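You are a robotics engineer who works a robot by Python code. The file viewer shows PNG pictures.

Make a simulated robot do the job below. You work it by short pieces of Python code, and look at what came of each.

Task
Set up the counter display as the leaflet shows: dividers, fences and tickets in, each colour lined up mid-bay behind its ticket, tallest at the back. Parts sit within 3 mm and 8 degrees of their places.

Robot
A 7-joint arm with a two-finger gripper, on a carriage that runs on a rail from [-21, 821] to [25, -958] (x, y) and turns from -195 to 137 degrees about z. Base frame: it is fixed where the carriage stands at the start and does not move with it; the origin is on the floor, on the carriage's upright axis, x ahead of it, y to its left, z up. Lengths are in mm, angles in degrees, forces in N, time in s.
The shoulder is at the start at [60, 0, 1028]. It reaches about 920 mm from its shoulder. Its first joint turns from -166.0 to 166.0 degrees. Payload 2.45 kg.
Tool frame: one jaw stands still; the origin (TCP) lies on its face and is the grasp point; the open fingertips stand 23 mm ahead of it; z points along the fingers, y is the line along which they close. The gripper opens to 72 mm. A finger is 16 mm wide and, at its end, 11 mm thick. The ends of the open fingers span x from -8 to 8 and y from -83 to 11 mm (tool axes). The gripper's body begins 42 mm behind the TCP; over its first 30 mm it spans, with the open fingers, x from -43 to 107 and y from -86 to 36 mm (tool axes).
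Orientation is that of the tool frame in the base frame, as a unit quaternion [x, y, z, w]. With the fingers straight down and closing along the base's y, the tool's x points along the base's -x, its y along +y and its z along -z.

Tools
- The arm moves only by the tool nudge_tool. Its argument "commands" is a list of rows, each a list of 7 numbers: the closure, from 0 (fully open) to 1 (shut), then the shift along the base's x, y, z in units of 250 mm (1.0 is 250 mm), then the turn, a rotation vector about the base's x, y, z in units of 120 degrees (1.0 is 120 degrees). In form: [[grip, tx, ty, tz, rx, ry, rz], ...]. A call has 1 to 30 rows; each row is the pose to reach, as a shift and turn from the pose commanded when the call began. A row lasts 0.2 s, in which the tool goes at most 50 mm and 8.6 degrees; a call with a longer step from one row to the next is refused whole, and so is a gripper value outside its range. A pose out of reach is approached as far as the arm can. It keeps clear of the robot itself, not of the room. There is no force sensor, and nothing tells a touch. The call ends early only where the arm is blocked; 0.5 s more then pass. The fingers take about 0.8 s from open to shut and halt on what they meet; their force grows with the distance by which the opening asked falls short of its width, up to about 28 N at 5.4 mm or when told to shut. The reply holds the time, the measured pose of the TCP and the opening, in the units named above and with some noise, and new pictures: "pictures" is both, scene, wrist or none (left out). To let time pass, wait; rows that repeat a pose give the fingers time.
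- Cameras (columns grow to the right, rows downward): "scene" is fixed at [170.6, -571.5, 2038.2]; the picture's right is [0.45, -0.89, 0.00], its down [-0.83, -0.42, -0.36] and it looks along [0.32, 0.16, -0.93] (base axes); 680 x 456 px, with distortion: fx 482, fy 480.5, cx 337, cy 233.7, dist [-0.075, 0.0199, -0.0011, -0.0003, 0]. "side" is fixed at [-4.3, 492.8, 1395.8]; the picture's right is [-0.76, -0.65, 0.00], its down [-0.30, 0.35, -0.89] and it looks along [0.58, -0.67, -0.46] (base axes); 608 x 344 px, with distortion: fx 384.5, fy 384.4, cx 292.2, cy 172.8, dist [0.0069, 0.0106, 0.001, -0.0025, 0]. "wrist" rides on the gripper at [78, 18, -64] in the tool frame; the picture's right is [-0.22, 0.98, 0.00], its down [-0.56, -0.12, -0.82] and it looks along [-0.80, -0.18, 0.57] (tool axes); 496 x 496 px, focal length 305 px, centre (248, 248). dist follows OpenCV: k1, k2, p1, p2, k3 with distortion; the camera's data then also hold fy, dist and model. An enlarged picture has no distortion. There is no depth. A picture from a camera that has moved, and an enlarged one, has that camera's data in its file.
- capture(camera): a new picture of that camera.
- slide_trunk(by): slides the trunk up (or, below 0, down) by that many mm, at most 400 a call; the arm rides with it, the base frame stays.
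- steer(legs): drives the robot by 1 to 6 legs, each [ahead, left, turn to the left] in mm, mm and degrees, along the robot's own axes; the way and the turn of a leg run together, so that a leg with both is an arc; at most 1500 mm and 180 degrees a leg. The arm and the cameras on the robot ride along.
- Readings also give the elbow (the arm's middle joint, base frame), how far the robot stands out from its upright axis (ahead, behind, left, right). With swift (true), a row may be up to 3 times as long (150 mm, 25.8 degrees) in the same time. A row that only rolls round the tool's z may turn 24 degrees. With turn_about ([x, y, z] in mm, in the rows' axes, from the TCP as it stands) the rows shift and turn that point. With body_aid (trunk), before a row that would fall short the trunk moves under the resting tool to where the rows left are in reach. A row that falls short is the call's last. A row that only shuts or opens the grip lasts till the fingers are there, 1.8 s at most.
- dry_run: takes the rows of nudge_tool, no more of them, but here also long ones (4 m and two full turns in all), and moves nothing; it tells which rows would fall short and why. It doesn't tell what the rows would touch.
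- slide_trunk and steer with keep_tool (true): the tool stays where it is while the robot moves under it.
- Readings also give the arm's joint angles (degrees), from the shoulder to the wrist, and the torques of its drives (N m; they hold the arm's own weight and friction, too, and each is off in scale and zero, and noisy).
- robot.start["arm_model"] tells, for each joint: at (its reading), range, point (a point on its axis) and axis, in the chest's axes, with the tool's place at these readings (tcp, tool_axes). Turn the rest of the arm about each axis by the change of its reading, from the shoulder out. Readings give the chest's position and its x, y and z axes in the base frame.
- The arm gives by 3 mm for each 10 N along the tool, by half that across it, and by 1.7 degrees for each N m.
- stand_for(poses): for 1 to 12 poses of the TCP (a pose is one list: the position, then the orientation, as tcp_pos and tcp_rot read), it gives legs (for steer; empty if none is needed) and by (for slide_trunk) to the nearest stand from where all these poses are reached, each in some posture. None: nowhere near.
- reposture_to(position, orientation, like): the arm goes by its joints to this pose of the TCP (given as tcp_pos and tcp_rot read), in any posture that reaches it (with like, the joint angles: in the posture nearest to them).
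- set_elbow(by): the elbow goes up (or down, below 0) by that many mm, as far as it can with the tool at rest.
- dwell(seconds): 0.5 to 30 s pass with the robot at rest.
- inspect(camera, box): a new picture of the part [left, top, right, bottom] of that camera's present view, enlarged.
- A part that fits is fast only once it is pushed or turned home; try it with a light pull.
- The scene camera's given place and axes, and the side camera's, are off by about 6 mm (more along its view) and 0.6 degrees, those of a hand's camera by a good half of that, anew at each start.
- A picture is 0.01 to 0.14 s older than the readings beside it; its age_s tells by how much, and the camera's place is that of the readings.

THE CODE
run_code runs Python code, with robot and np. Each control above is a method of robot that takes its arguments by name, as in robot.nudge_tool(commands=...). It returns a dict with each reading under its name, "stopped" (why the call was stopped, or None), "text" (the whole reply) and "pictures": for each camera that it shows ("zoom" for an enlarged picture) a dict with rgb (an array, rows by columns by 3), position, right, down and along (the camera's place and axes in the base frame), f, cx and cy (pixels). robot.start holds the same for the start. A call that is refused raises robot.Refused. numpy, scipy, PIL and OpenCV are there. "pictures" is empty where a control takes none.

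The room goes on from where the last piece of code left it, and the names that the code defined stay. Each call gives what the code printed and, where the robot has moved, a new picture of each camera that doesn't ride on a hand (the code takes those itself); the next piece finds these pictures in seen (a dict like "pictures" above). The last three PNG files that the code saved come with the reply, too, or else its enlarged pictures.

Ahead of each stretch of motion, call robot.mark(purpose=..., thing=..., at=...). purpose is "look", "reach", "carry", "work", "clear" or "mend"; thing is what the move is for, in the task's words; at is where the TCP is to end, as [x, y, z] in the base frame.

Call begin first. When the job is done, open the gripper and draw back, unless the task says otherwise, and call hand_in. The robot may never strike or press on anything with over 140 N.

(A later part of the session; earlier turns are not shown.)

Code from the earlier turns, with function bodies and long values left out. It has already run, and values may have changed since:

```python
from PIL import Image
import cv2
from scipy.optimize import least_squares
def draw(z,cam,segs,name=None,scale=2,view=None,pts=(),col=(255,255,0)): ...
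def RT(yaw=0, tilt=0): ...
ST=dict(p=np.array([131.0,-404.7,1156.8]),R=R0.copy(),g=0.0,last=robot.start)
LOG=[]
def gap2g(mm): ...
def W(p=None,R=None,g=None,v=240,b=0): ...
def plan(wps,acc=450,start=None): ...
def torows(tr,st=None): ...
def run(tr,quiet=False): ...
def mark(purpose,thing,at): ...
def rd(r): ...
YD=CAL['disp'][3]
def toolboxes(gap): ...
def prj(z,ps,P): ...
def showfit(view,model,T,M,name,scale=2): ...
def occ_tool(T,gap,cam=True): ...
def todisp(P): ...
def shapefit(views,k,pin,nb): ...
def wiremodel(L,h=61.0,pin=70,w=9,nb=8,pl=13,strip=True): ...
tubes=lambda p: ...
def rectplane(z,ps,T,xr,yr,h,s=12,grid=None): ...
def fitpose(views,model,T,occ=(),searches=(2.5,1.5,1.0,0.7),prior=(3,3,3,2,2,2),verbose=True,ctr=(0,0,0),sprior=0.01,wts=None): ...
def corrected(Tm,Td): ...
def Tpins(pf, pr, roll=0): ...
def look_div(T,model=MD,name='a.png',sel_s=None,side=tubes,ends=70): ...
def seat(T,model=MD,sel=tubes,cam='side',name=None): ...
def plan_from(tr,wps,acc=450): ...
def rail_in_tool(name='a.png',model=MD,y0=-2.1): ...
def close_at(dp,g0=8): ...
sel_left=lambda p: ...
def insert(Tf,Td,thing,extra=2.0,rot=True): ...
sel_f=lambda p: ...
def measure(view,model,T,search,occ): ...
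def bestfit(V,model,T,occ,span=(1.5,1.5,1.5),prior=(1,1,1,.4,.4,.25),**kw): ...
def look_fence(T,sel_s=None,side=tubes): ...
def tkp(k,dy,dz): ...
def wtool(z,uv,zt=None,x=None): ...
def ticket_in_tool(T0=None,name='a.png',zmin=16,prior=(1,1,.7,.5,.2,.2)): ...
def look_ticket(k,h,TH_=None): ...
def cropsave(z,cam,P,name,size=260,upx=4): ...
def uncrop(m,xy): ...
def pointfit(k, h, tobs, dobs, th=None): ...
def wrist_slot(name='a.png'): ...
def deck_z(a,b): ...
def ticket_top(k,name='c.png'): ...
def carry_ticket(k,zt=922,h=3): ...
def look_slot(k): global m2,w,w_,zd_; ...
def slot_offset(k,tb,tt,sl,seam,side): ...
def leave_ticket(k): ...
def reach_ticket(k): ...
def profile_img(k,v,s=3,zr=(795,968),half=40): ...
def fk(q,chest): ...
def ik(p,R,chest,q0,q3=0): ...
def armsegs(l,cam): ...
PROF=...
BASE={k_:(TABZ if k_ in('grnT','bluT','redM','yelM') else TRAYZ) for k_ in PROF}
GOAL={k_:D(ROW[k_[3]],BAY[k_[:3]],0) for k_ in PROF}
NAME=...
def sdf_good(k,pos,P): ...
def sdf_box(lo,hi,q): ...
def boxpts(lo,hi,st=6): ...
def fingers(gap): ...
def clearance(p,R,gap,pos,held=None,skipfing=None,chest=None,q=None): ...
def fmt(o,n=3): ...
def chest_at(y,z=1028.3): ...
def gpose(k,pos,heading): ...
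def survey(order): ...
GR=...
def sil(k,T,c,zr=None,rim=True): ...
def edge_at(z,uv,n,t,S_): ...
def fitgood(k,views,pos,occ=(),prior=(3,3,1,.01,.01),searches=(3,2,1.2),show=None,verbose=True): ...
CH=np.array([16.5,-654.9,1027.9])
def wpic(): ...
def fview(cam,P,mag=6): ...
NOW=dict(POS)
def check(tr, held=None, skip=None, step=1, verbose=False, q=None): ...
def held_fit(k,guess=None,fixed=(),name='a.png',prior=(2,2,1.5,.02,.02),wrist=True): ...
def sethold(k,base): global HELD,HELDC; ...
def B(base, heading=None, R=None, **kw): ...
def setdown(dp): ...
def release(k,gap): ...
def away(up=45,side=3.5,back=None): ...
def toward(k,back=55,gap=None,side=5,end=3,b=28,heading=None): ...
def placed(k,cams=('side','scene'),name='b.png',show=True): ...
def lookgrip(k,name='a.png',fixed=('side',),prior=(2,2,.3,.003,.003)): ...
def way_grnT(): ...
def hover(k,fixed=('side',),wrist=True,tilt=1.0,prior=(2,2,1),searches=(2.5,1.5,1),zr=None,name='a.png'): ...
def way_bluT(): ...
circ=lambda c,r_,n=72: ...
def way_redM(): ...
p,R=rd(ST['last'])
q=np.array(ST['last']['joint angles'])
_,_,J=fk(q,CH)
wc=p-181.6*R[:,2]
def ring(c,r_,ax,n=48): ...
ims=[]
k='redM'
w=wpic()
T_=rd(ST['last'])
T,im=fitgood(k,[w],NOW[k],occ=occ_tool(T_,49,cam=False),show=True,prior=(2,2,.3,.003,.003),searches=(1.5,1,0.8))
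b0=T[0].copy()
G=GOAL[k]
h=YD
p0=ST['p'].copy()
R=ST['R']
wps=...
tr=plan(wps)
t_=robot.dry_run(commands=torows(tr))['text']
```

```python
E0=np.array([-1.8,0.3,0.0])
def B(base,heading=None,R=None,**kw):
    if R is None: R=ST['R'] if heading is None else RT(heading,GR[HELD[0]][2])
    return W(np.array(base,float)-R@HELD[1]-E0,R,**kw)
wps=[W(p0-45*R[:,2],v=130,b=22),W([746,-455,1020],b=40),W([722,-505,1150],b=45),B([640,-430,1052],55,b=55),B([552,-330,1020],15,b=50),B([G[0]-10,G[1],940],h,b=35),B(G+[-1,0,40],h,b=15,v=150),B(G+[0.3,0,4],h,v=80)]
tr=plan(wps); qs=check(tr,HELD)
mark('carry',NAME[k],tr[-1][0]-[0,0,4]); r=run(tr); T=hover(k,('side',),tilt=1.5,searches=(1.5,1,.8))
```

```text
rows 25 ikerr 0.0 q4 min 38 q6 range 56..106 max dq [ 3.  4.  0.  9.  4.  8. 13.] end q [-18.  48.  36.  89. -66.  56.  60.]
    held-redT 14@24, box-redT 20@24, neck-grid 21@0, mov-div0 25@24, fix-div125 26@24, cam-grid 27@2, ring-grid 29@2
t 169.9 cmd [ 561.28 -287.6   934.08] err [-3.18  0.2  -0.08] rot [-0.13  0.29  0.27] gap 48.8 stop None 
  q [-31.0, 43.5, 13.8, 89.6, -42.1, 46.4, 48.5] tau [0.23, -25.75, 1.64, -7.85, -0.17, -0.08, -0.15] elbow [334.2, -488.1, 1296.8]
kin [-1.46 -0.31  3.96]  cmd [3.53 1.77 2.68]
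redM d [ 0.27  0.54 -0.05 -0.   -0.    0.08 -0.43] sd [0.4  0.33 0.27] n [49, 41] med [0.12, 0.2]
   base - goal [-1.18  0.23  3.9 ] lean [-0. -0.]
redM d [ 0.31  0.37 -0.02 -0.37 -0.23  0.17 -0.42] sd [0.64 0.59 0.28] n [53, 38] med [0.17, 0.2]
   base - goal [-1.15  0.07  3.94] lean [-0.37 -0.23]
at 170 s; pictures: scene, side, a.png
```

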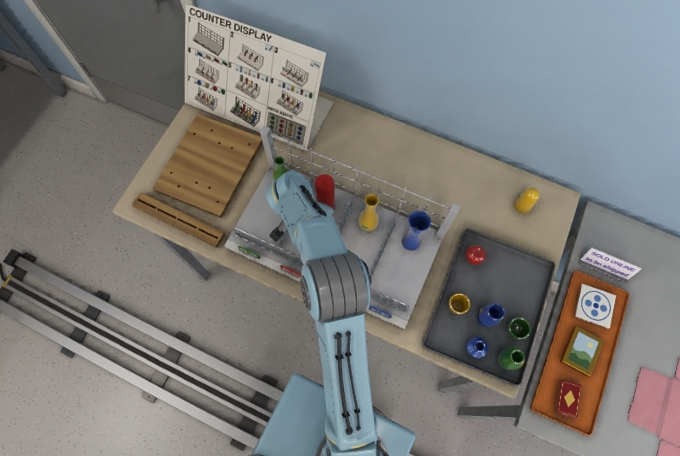

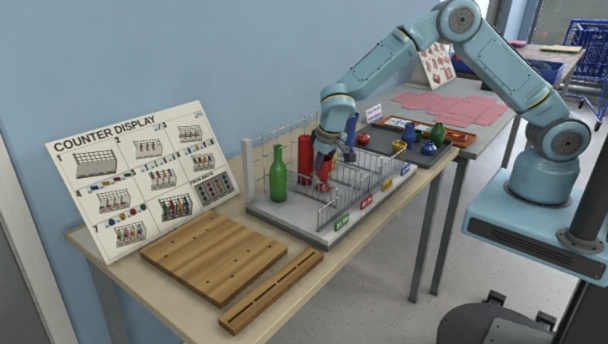

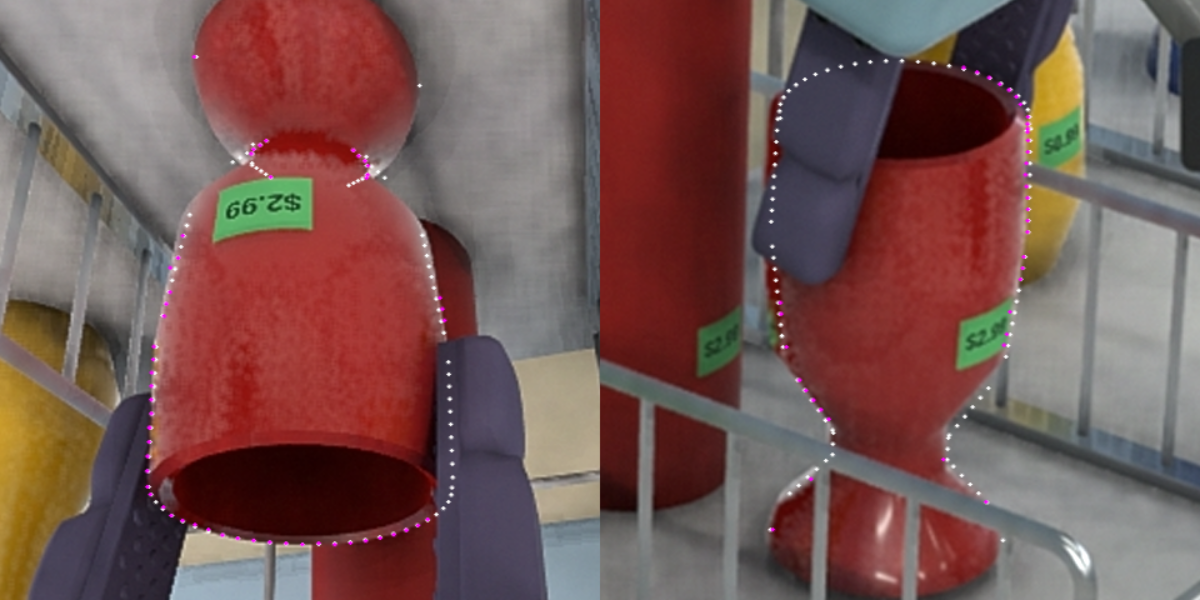

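```python
r=setdown([1.5,-0.1,-4.7])
T=hover(k,('side',),tilt=1.5,searches=(1.5,1,.8))
NOW[k]=GOAL[k].copy(); ST2=dict(ST); ST2['g']=gap2g(60)
def way_grnM(): return away(52,side=3)+[W([520,-380,1000],b=50),W([470,-740,1000],RT(11,15),gap2g(68),b=60)]+toward('grnM',back=75,gap=68,b=35)
tr=plan(way_grnM(),start=ST2); qs=check(tr,verbose=False); print(robot.dry_run(commands=torows(tr))['text'])
```

```text
t 170.5 cmd [ 562.78 -287.7   929.38] err [-1.58  1.1  -0.18] rot [-0.23  0.29  0.14] gap 48.8 stop None 
  q [-31.1, 44.0, 13.6, 89.2, -42.2, 46.2, 48.6] tau [-0.12, -25.2, 1.36, -6.49, -0.13, -0.23, -0.05] elbow [334.7, -485.6, 1294.4]
kin [ 1.59  0.32 -0.8 ]  cmd [ 5.03  1.67 -2.02]
redM d [ 0.26  0.59 -0.03  0.   -0.    0.01  0.51] sd [0.51 0.34 0.34] n [53, 28] med [0.13, 0.34]
   base - goal [ 1.85  0.91 -0.83] lean [ 0. -0.]
redM d [ 0.77  0.32  0.04 -0.69 -1.05  0.05  0.54] sd [0.61 0.56 0.34] n [58, 31] med [0.15, 0.25]
   base - goal [ 2.36  0.64 -0.76] lean [-0.69 -1.05]
rows 21 ikerr 0.0 q4 min 89 q6 range 11..50 max dq [ 8.  4.  0.  7.  6.  4. 14.] end q [ 46.  35.  14. 127.  19.  11. -73.]
    fix-redM 2@0, fix-grnM 3@20, mov-redM 8@0, mov-grnM 12@20, body-grnM 16@20, mov-div0 22@0, box-redT 23@0
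every row is in reach
at 170 s; pictures: scene, side, a.png
```

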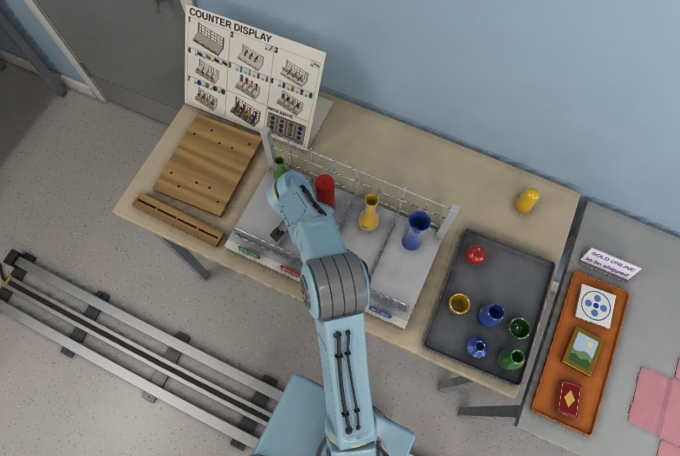

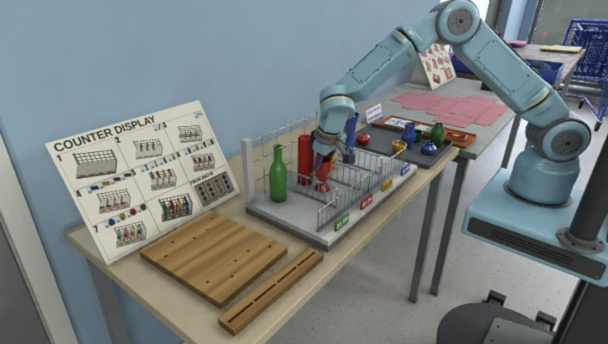

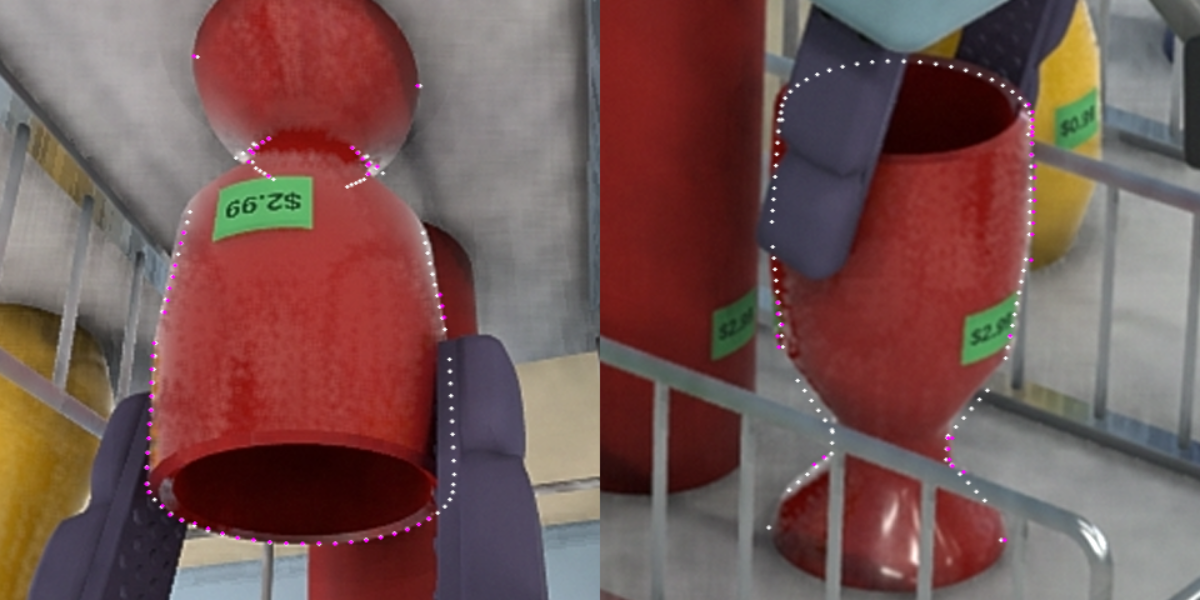

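```python
print('fk move',fk(np.array(LOG[-1][5]),CH)[0]-fk(np.array(LOG[-2][5]),CH)[0])
for L in LOG[-12:]: print((L[3]-fk(np.array(L[5]),CH)[0]).round(1),(L[3]-L[1]).round(1),(fk(np.array(L[5]),CH)[0]-L[1]).round(1))
z2,ps2=fview('side',G+[0,0,20],6); im2=draw(z2,'side',[circ(G+[0,0,0.2],23.5),circ(G+[0,0,96.2],24.5)],scale=3)
Image.fromarray(im2[:, 500:1350]).save('a.png')
```

```text
fk move [ 2.31  0.7  -3.21]
[-2.1  2.9  0.9] [-2.5  0.2  2.1] [-0.4 -2.8  1.2]
[-2.5  3.  -0.7] [-2.6  0.1 -0.5] [-0.1 -2.9  0.2]
[0.7 3.7 0. ] [ 0.4 -0.9 -0.2] [-0.3 -4.6 -0.2]
[-0.1  6.3  0.7] [-0.5  0.8  1.5] [-0.5 -5.5  0.8]
[-0.1  4.  -0.8] [-2.7  0.7 -0.1] [-2.6 -3.3  0.7]
[-0.3  3.   0.1] [-3.  -0.4  1.8] [-2.7 -3.4  1.7]
[-0.8  3.7  0.4] [-3.6  0.6  1.7] [-2.8 -3.1  1.3]
[-0.7  3.  -0.4] [-3.4  0.2  0.2] [-2.7 -2.7  0.7]
[-1.1  4.3 -0.2] [-1.8  0.6 -0.4] [-0.7 -3.7 -0.2]
[-0.8  4.2 -0.5] [-1.9  1.1 -1.3] [-1.  -3.  -0.7]
[-2.1  3.   0.1] [-3.2  0.2 -0.1] [-1.  -2.8 -0.2]
[-1.4  3.1 -1.5] [-1.6  1.1 -0.2] [-0.2 -2.   1.3]
at 170 s; pictures: a.png
```

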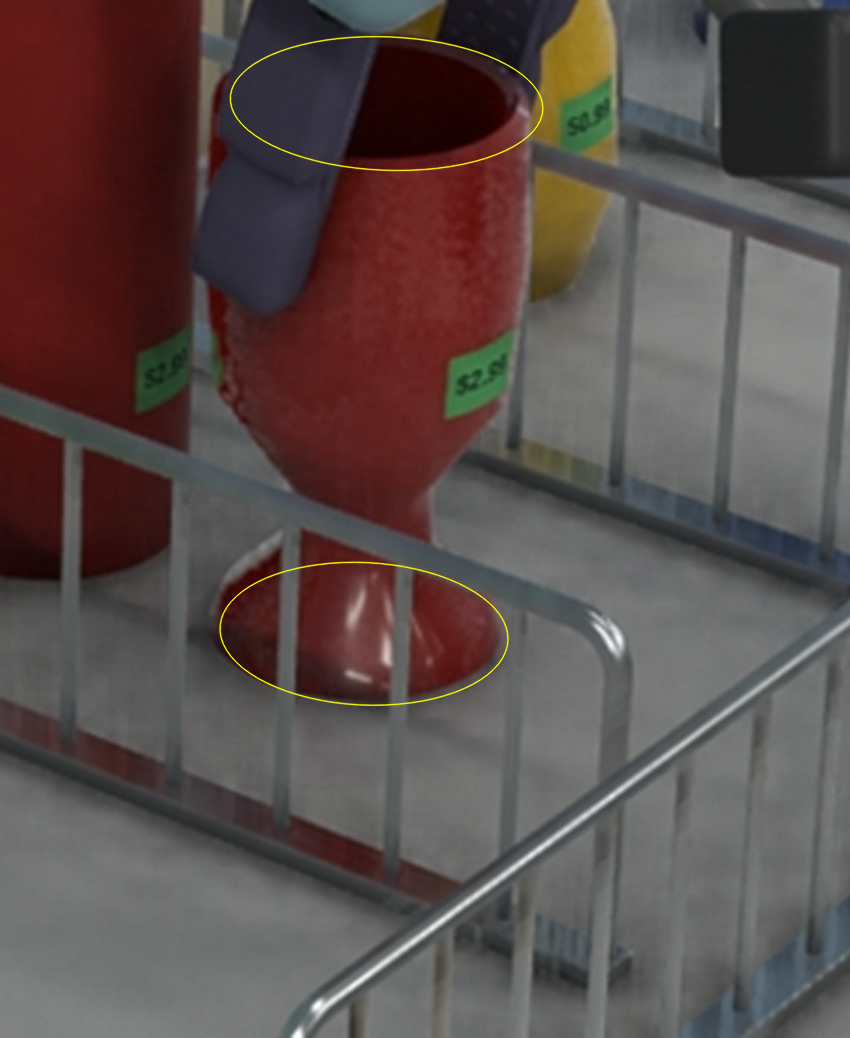

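```python
r=release('redM',60)
k='grnM'; tr=plan(way_grnM()); mark('reach',NAME[k],tr[-1][0]); r=run(tr)
ims=[placed(k_,name=None)[1] for k_ in('redM','bluT')]; Image.fromarray(np.hstack(ims)).save('b.png')
dp,T=lookgrip(k,fixed=('side',))
```

```text
t 175.9 cmd [ 449.6  -872.97  873.56] err [-0.8  -0.73  1.64] rot [ 0.01 -0.05  0.02] gap 69.5 stop None 
  q [54.6, 36.2, 24.1, 127.3, -18.6, 10.8, -36.9] tau [-0.13, -20.24, 2.52, -4.18, 0.04, -0.41, -0.09] elbow [244.5, -866.2, 1335.6]
redM d [ 2.6  -0.6  -2.79 -0.    0.   -0.08  0.68] sd [0.2  0.19 0.33] n [65, 64] med [0.21, 0.33]
placed redM off (a,b,h) [ 2.59 -0.67 -2.79]
bluT d [-0.2   0.96  0.69 -0.   -0.   -0.67  0.24] sd [0.16 0.15 0.29] n [126, 67] med [0.4, 0.1]
placed bluT off (a,b,h) [-0.17  0.96  0.69]
grnM d [-0.45 -0.43  0.14  0.   -0.    0.21  0.09] sd [0.25 0.18 0.24] n [89, 50] med [0.27, 0.38]
wanted - now (tool axes) [ 0.   -2.79  1.56]  base [ 1.07 -2.61 -1.5 ] from prior [-0.49 -2.49  1.83]
at 176 s; pictures: scene, side, b.png, a.png
```

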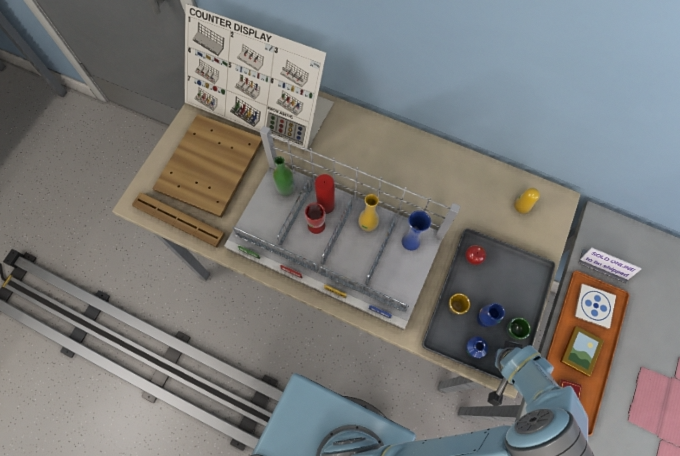

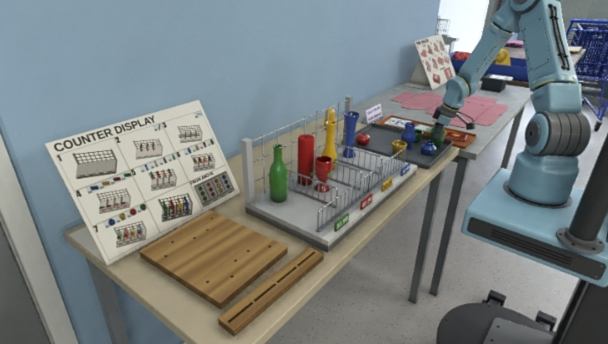

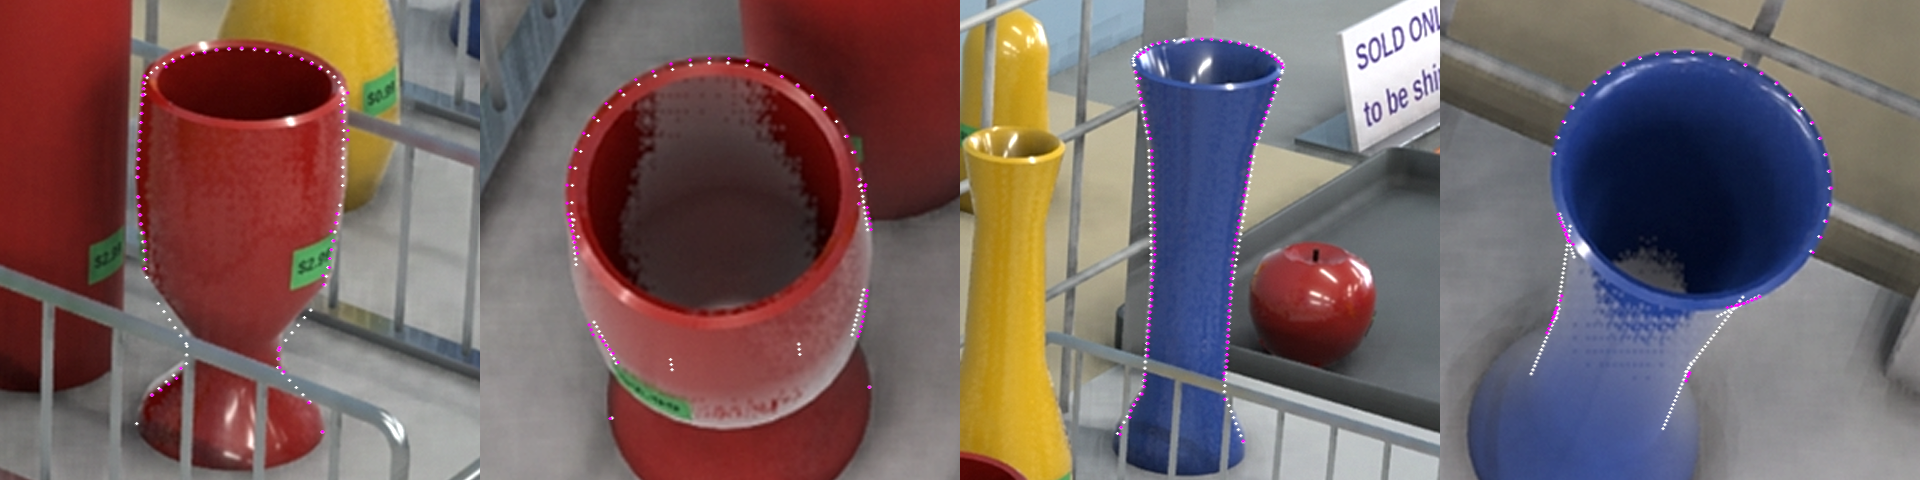

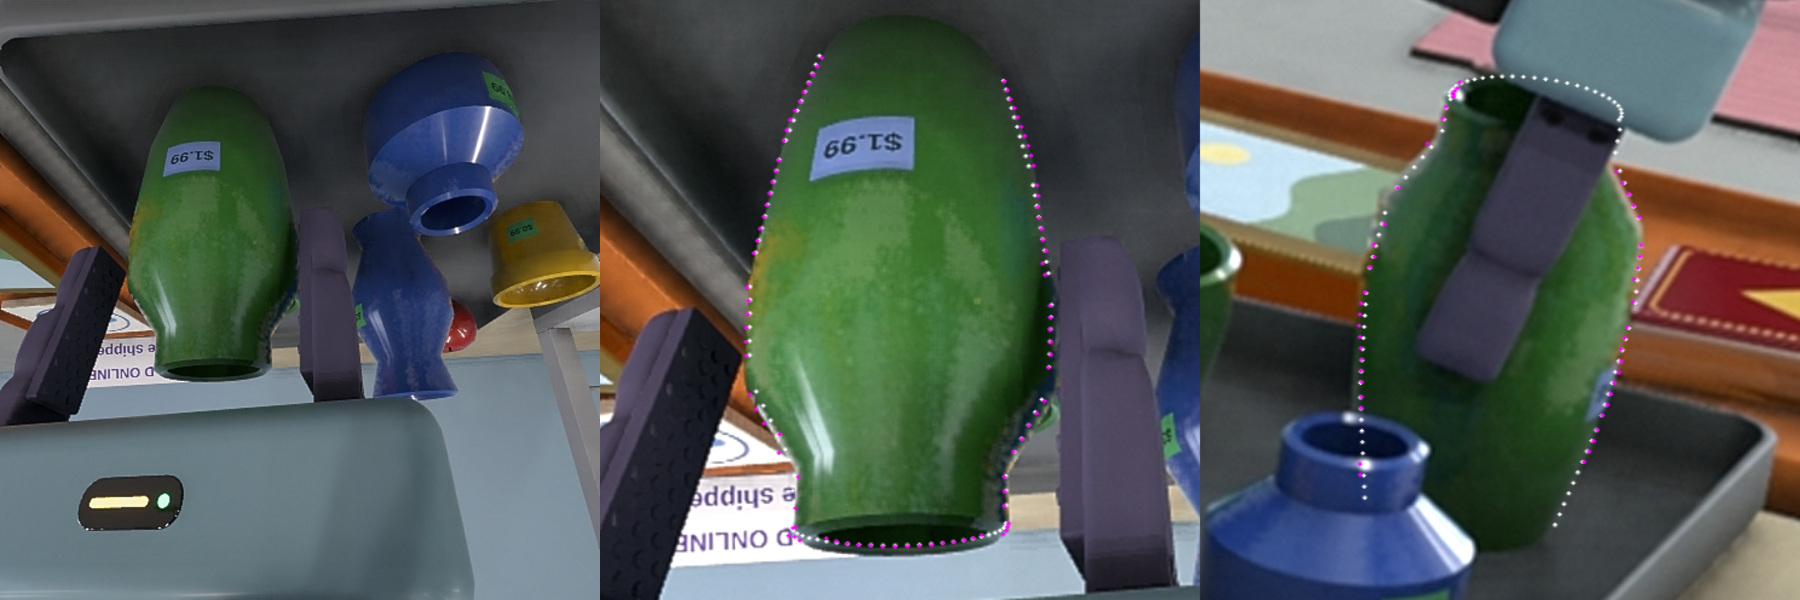

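```python
def fitcirc(views,c0,r0,searches=(2.0,1.2,0.8),pz=5,pr=3,arcs=None):
    x=np.r_[c0,r0].astype(float); x0=x.copy(); th=np.linspace(0,2*np.pi,72,endpoint=False); U=np.c_[np.cos(th),np.sin(th),0*th]
    for s in searches:
        data=[]
        for i,(z,ps) in enumerate(views):
            P=x[:3]+x[3]*U; uv,dep=prj(z,ps,P); t=prj(z,ps,P+.3*np.c_[-U[:,1],U[:,0],0*th])[0]-uv; t/=np.linalg.norm(t,axis=1)[:,None]; n=np.c_[-t[:,1],t[:,0]]; M=[]
            for j in range(72):
                if arcs and arcs[i] and not arcs[i](U[j],ps): continue
                if (uv[j]<8).any() or uv[j,0]>z['rgb'].shape[1]-8 or uv[j,1]>z['rgb'].shape[0]-8: continue
                sc=z['f']/dep[j]; o,g=edge_at(z,uv[j],n[j],t[j],max(s*sc,1.5))
                if g>3: M.append((U[j],uv[j]+o*n[j],n[j],sc))
            data.append([np.array([m[a] for m in M]) for a in range(4)] if M else None)
        def res(x,sep=False):
            o=[((prj(z,ps,x[:3]+x[3]*a[0])[0]-a[1])*a[2]).sum(1)/a[3]/0.2 if a else np.zeros(0) for (z,ps),a in zip(views,data)]
            return o if sep else np.concatenate(o+[[(x[2]-x0[2])/pz,(x[3]-x0[3])/pr]])
        x=least_squares(res,x,loss='cauchy').x
    ims=[]
    for (z,ps),a in zip(views,data):
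        uv=prj(z,ps,x[:3]+x[3]*U)[0]; c=uv.mean(0); sc=400/((uv.max(0)-uv.min(0)).max()*1.6)
        im=cv2.warpAffine(np.asarray(z['rgb']).astype('uint8'),np.array([[sc,0,200-c[0]*sc],[0,sc,200-c[1]*sc]]),(400,400),flags=cv2.INTER_CUBIC); im=np.clip(im*1.4,0,255).astype('uint8')
        for q_ in uv: cv2.circle(im,tuple(map(int,((q_-c)*sc+200)*16)),14,(255,255,255),-1,cv2.LINE_AA,4)
        ims.append(im)
    return x,[(len(o),round(float(np.median(abs(o)))*.2,2) if len(o) else None) for o in res(x,True)],np.hstack(ims)
RIM={'redM':(96.2,21.5),'bluT':(151.5,23.3),'yelT':(155.5,14),'grnT':(161,10),'redT':(146.7,22.5)}
def rimcheck(k,c0=None,cams=('scene','side'),**kw):
    h_,r_=RIM[k]; c=(GOAL[k] if c0 is None else c0)+[0,0,h_]
    x,st,im=fitcirc([fview(cam,c,6) for cam in cams],c,r_,**kw); print(k,'off',(todisp(x[:3])-todisp(GOAL[k]))[:2],'h %.1f r %.1f'%(x[2]-GOAL[k][2],x[3]),st); return x,im
ims=[rimcheck('redM',GOAL['redM']+[1.5,0,0])[1],rimcheck('bluT')[1],rimcheck('yelT',GOAL['yelT']+[-1,0,0])[1],rimcheck('grnT',GOAL['grnT']+[-.5,-1,0])[1]]
Image.fromarray(np.vstack([np.hstack(ims[:2]),np.hstack(ims[2:])])).save('a.png')
```

```text
redM off [ 2.14 -0.62] h 94.9 r 21.2 [(70, 0.06), (60, 0.12)]
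bluT off [ 0.44 -0.25] h 150.8 r 24.4 [(41, 0.14), (69, 0.14)]
yelT off [-1.53 -0.01] h 156.1 r 14.3 [(57, 0.13), (53, 0.19)]
grnT off [-1.35 -1.25] h 161.4 r 10.5 [(39, 0.17), (67, 0.07)]
at 176 s; pictures: a.png
```

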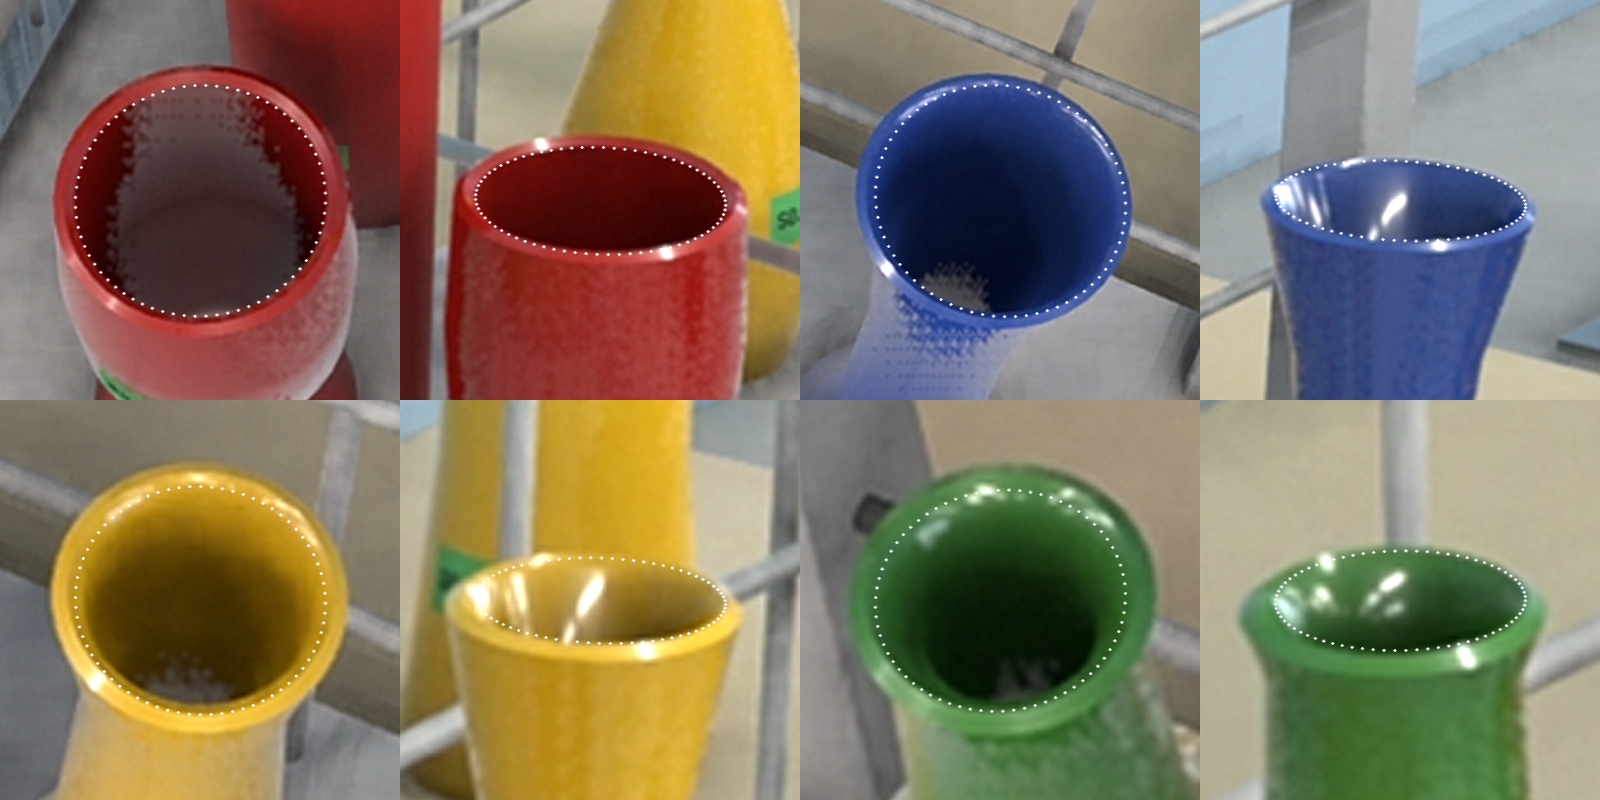

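```python
NOW['redM']=GOAL['redM']+[2.1,-.6,0]; NOW['bluT']=GOAL['bluT']+[0,.5,0]; NOW['grnT'][2]=NOW['yelT'][2]=NOW['redT'][2]=GOAL['redT'][2]
R=ST['R']; r=close_at(R@np.array([0,-2.9,0.8]),g0=59)
def gripfit(k,fixed=('side',),searches=(1.5,1,.8)):
    w=wpic(); T_=rd(ST['last']); mid=NOW[k]+[0,0,(PROF[k][-1][0]-BASE[k])/2]
    T,im=fitgood(k,[w]+[fview(c,mid) for c in fixed],NOW[k],occ=occ_tool(T_,ST['last']['finger_gap'],cam=False),show=True,prior=(2,2,.3,.003,.003),searches=searches); Image.fromarray(cv2.resize(im,None,fx=1.25,fy=1.25)).save('a.png')
    b0=T[0].copy(); b0[2]=BASE[k]; sethold(k,b0); print(b0,HELD); return b0
b0=gripfit(k)
G=GOAL[k]; h=YD
wps=[B(b0+[0,0,55],v=150,b=30),B([465,-800,930],10,b=50),B([505,-400,935],h,b=70),B([535,-215,930],h,b=25),B([G[0]-5,G[1],910],h,b=25),B(G+[-1,0,35],h,b=15,v=150),B(G+[0.3,0,4],h,v=80)]
tr=plan(wps); qs=check(tr,HELD); print(robot.dry_run(commands=torows(tr))['text'])
```

```text
t 176.9 cmd [ 450.5  -875.74  872.78] err [-0.8  -0.76 -0.88] rot [0.   0.06 0.02] gap 52.8 stop None 
  q [54.8, 36.5, 24.1, 126.9, -18.7, 11.1, -37.2] tau [0.07, -19.86, 2.7, -4.49, 0.06, -0.38, -0.12] elbow [247.7, -868.7, 1332.3]
grnM d [-0.09 -0.81 -0.35  0.    0.    0.28  0.23] sd [0.23 0.21 0.2 ] n [60, 48] med [0.12, 0.34]
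[ 459.91 -901.59  804.5 ] ('grnM', array([ 13.68, -26.84,  66.1 ]))
rows 23 ikerr 0.0 q4 min 64 q6 range 14..70 max dq [ 8.  5.  0. 10.  7.  6. 15.] end q [-37.  59.  24.  65. -57.  64.  52.]
    held-redM 3@15, held-grnT 11@22, mov-div125 17@22, box-grnT 27@22, held-grnS 30@0, held-div125 33@22, fix-bluS 33@0
every row is in reach
at 177 s; pictures: scene, side, a.png
```

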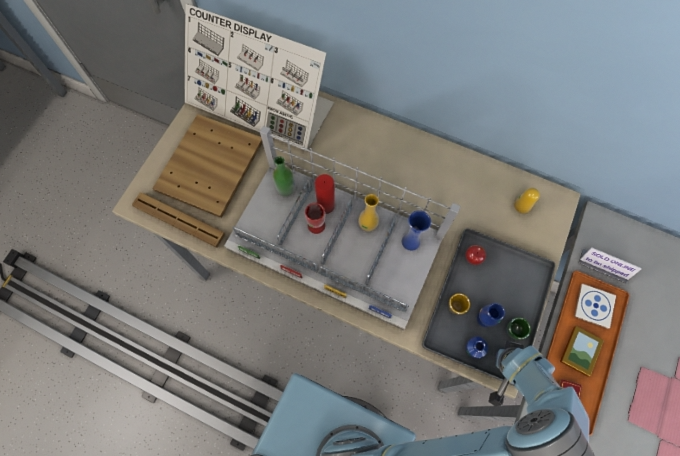

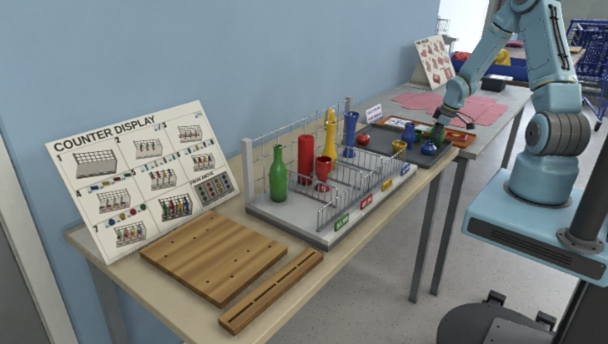

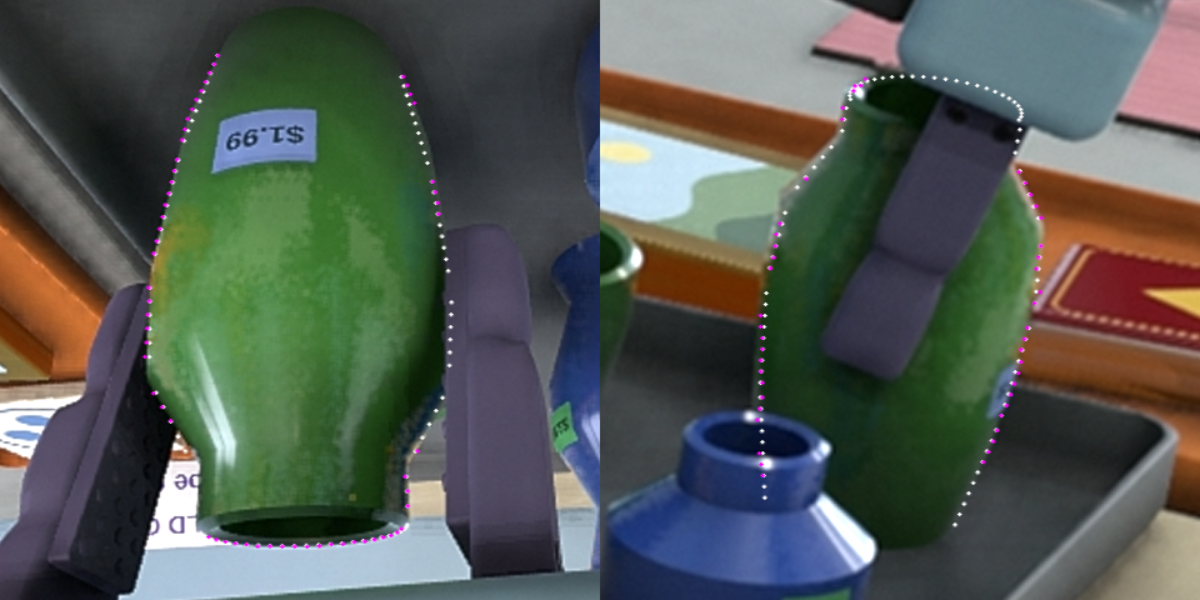

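```python
wps=[B(b0+[0,0,55],v=150,b=30),B([465,-800,935],10,b=50),B([478,-330,955],h,b=60),B([515,-200,945],h,b=30),B([G[0]-8,G[1],905],h,b=25),B(G+[-1.5,0,35],h,b=15,v=150),B(G+[0,0,4],h,v=80)]
tr=plan(wps); qs=check(tr,HELD)
def go_carry(k,tr,**kw):
    t_=robot.dry_run(commands=torows(tr[:30]))['text']; assert 'every row' in t_,t_
    mark('carry',NAME[k],tr[-1][0]-[0,0,4]); run(tr)
go_carry(k,tr); T=hover(k,('side','scene'),tilt=1.5,searches=(1.5,1,.8))
```

```text
rows 24 ikerr 0.0 q4 min 64 q6 range 14..70 max dq [ 8.  6.  0. 10.  6.  6. 14.] end q [-37.  59.  24.  65. -57.  64.  52.]
    held-grnT 11@23, mov-div125 17@23, box-grnT 28@23, held-grnS 30@0, held-div125 33@23, fix-bluS 33@0, mov-grnT 34@23
t 182.1 cmd [ 556.03 -160.36  905.61] err [-0.93  1.46 -2.11] rot [-0.48  0.05  0.34] gap 52.8 stop None 
  q [-40.3, 58.1, 17.7, 64.8, -50.1, 61.8, 49.7] tau [0.22, -30.98, 2.29, -8.24, -0.22, -0.11, -0.11] elbow [347.6, -407.4, 1212.6]
kin [0.97 0.62 2.11]  cmd [ 0.8  -0.85  3.1 ]
grnM d [ 0.34  0.28 -0.33 -0.    0.    0.31  0.38 -1.27] sd [0.54 0.36 0.24] n [61, 32, 4] med [0.16, 0.22, 0.12]
   base - goal [1.32 0.9  1.78] lean [-0.  0.]
grnM d [ 0.35  0.05 -0.37 -0.46 -0.03  0.39  0.42 -1.13] sd [0.67 0.55 0.25] n [57, 31, 4] med [0.12, 0.21, 0.22]
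   base - goal [1.32 0.67 1.74] lean [-0.46 -0.03]
at 182 s; pictures: scene, side, a.png
```

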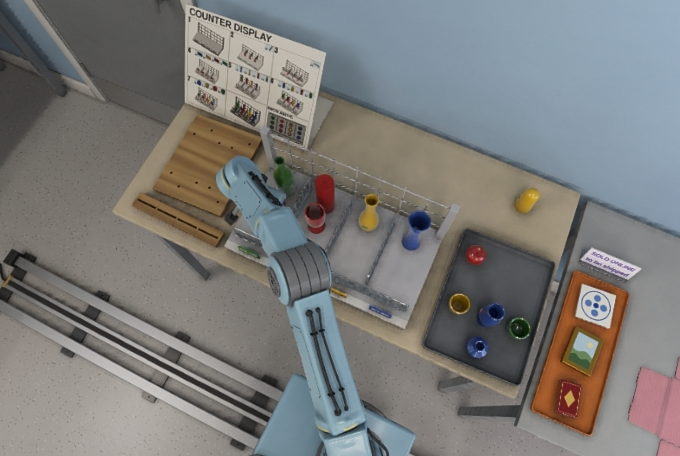

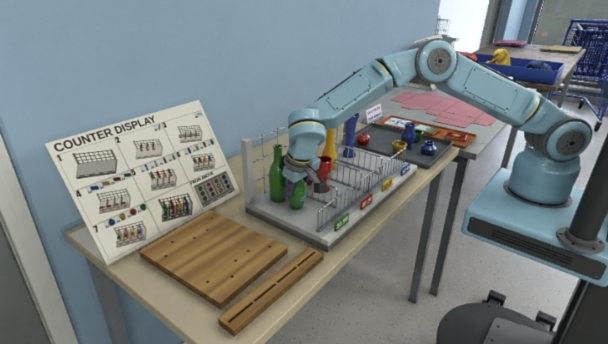

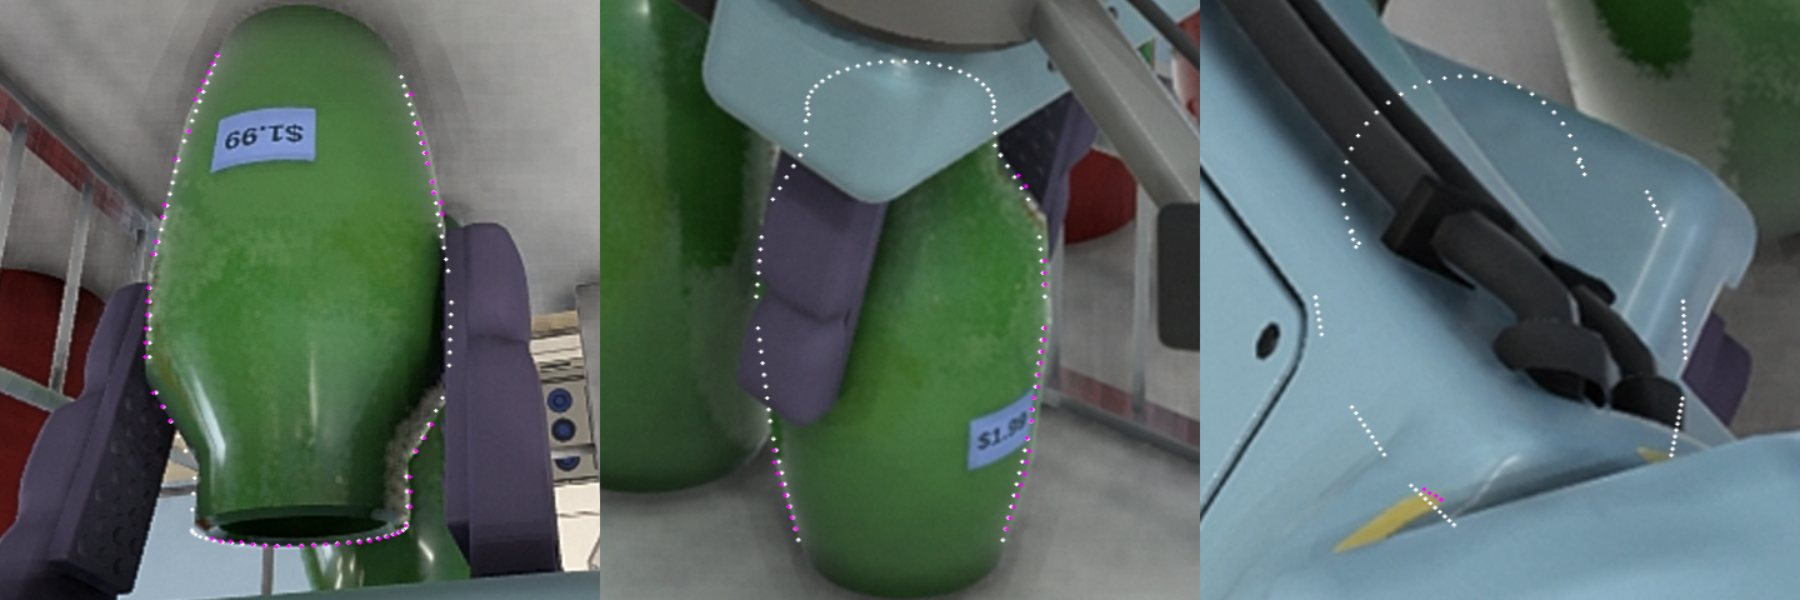

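```python
r=setdown([-1.2,-0.8,-3.4])
T=hover(k,('side',),tilt=1.5,searches=(1.5,1,.8))
NOW[k]=GOAL[k].copy(); ST2=dict(ST); ST2['g']=gap2g(62)
def way_bluM(): return away(70,side=3)+[W([510,-230,1005],b=45),W([500,-640,1010],RT(50,15),gap2g(56),b=70)]+toward('bluM',back=60,gap=56,b=35)
tr=plan(way_bluM(),start=ST2); qs=check(tr,verbose=False); print(robot.dry_run(commands=torows(tr))['text'])
```

```text
t 182.7 cmd [ 554.83 -161.16  902.21] err [-2.23  1.56  1.19] rot [-0.24 -0.06  0.26] gap 52.8 stop None 
  q [-40.2, 57.8, 17.7, 65.7, -50.1, 61.0, 50.3] tau [0.23, -28.41, 2.16, -7.38, -0.18, 0.12, -0.12] elbow [346.1, -410.6, 1213.3]
kin [-1.44  0.2   1.9 ]  cmd [-0.4  -1.65 -0.3 ]
grnM d [ 1.03 -0.15 -0.54 -0.    0.    0.63  0.32] sd [0.6  0.4  0.25] n [55, 28] med [0.18, 0.25]
   base - goal [-0.41  0.05  1.36] lean [-0.  0.]
grnM d [ 1.11 -0.37 -0.58 -0.22  0.14  0.63  0.37] sd [0.78 0.65 0.28] n [56, 29] med [0.19, 0.21]
   base - goal [-0.33 -0.17  1.32] lean [-0.22  0.14]
rows 22 ikerr 0.0 q4 min 65 q6 range 31..66 max dq [ 7.  6.  0. 10.  8.  7. 19.] end q [  38.   36.   18.  114.   -0.   36. -106.]
    fix-grnM 3@0, fix-bluM 3@21, mov-grnM 7@0, mov-bluM 12@20, mov-div125 12@0, body-grnM 24@0, box-grnT 32@0
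every row is in reach
at 183 s; pictures: scene, side, a.png
```

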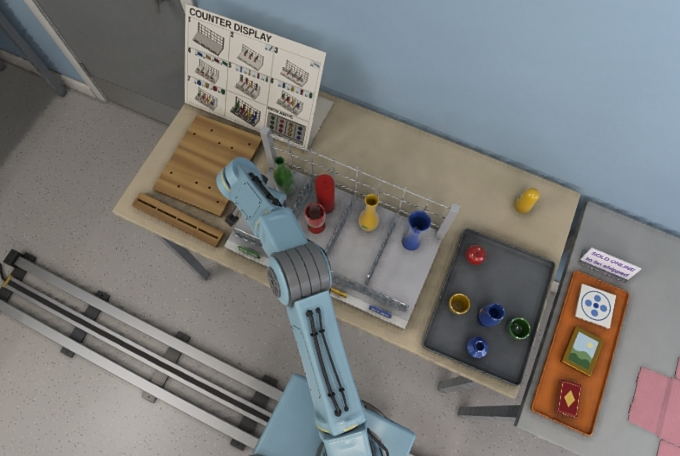

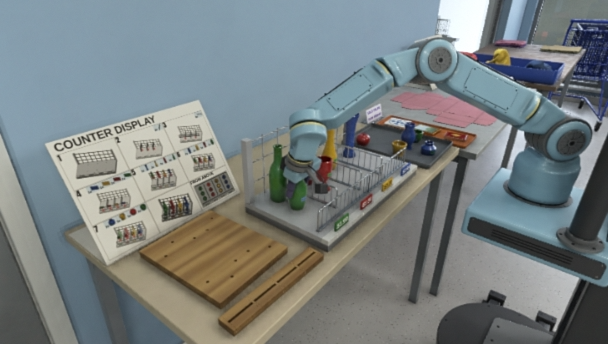

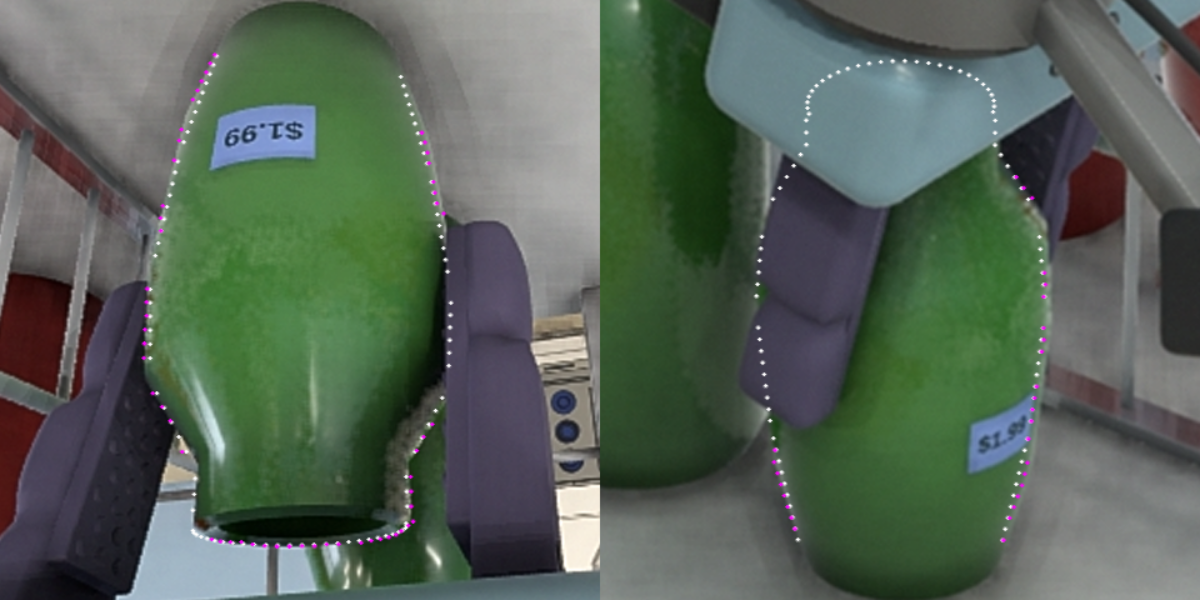

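```python
r=release('grnM',62)
k='bluM'; tr=plan(way_bluM()); mark('reach',NAME[k],tr[-1][0]); r=run(tr)
RIM['grnM']=(92.5,14.3)
T,im=placed('grnM',name=None); x,im2=rimcheck('grnM',T[0]*[1,1,0]+[0,0,834.2]); Image.fromarray(np.hstack([im,cv2.resize(im2,None,fx=1.2,fy=1.2)])).save('b.png')
dp,T=lookgrip(k,fixed=('side',))
```

```text
t 188.0 cmd [ 515.34 -808.42  903.73] err [-1.34 -0.58 -0.43] rot [-0.02  0.02 -0.12] gap 56.5 stop None 
  q [59.3, 44.6, 47.3, 114.7, -39.7, 39.5, -71.6] tau [-0.01, -21.09, 5.78, -5.09, 0.11, -0.3, -0.04] elbow [256.1, -900.6, 1298.6]
grnM d [-1.15 -0.59 -0.03 -0.   -0.    0.19  0.07] sd [0.17 0.16 0.22] n [87, 70] med [0.32, 0.24]
placed grnM off (a,b,h) [-1.16 -0.56 -0.03]
grnM off [-1.54 -0.03] h 92.1 r 13.2 [(65, 0.08), (72, 0.15)]
bluM d [-0.45 -0.19  1.07  0.    0.    0.12  0.27] sd [0.22 0.24 0.2 ] n [70, 51] med [0.23, 0.36]
wanted - now (tool axes) [-1.1  -3.63 -1.25]  base [ 3.6  -0.87  1.5 ] from prior [-1.17 -3.96 -0.13]
at 188 s; pictures: scene, side, b.png, a.png
```

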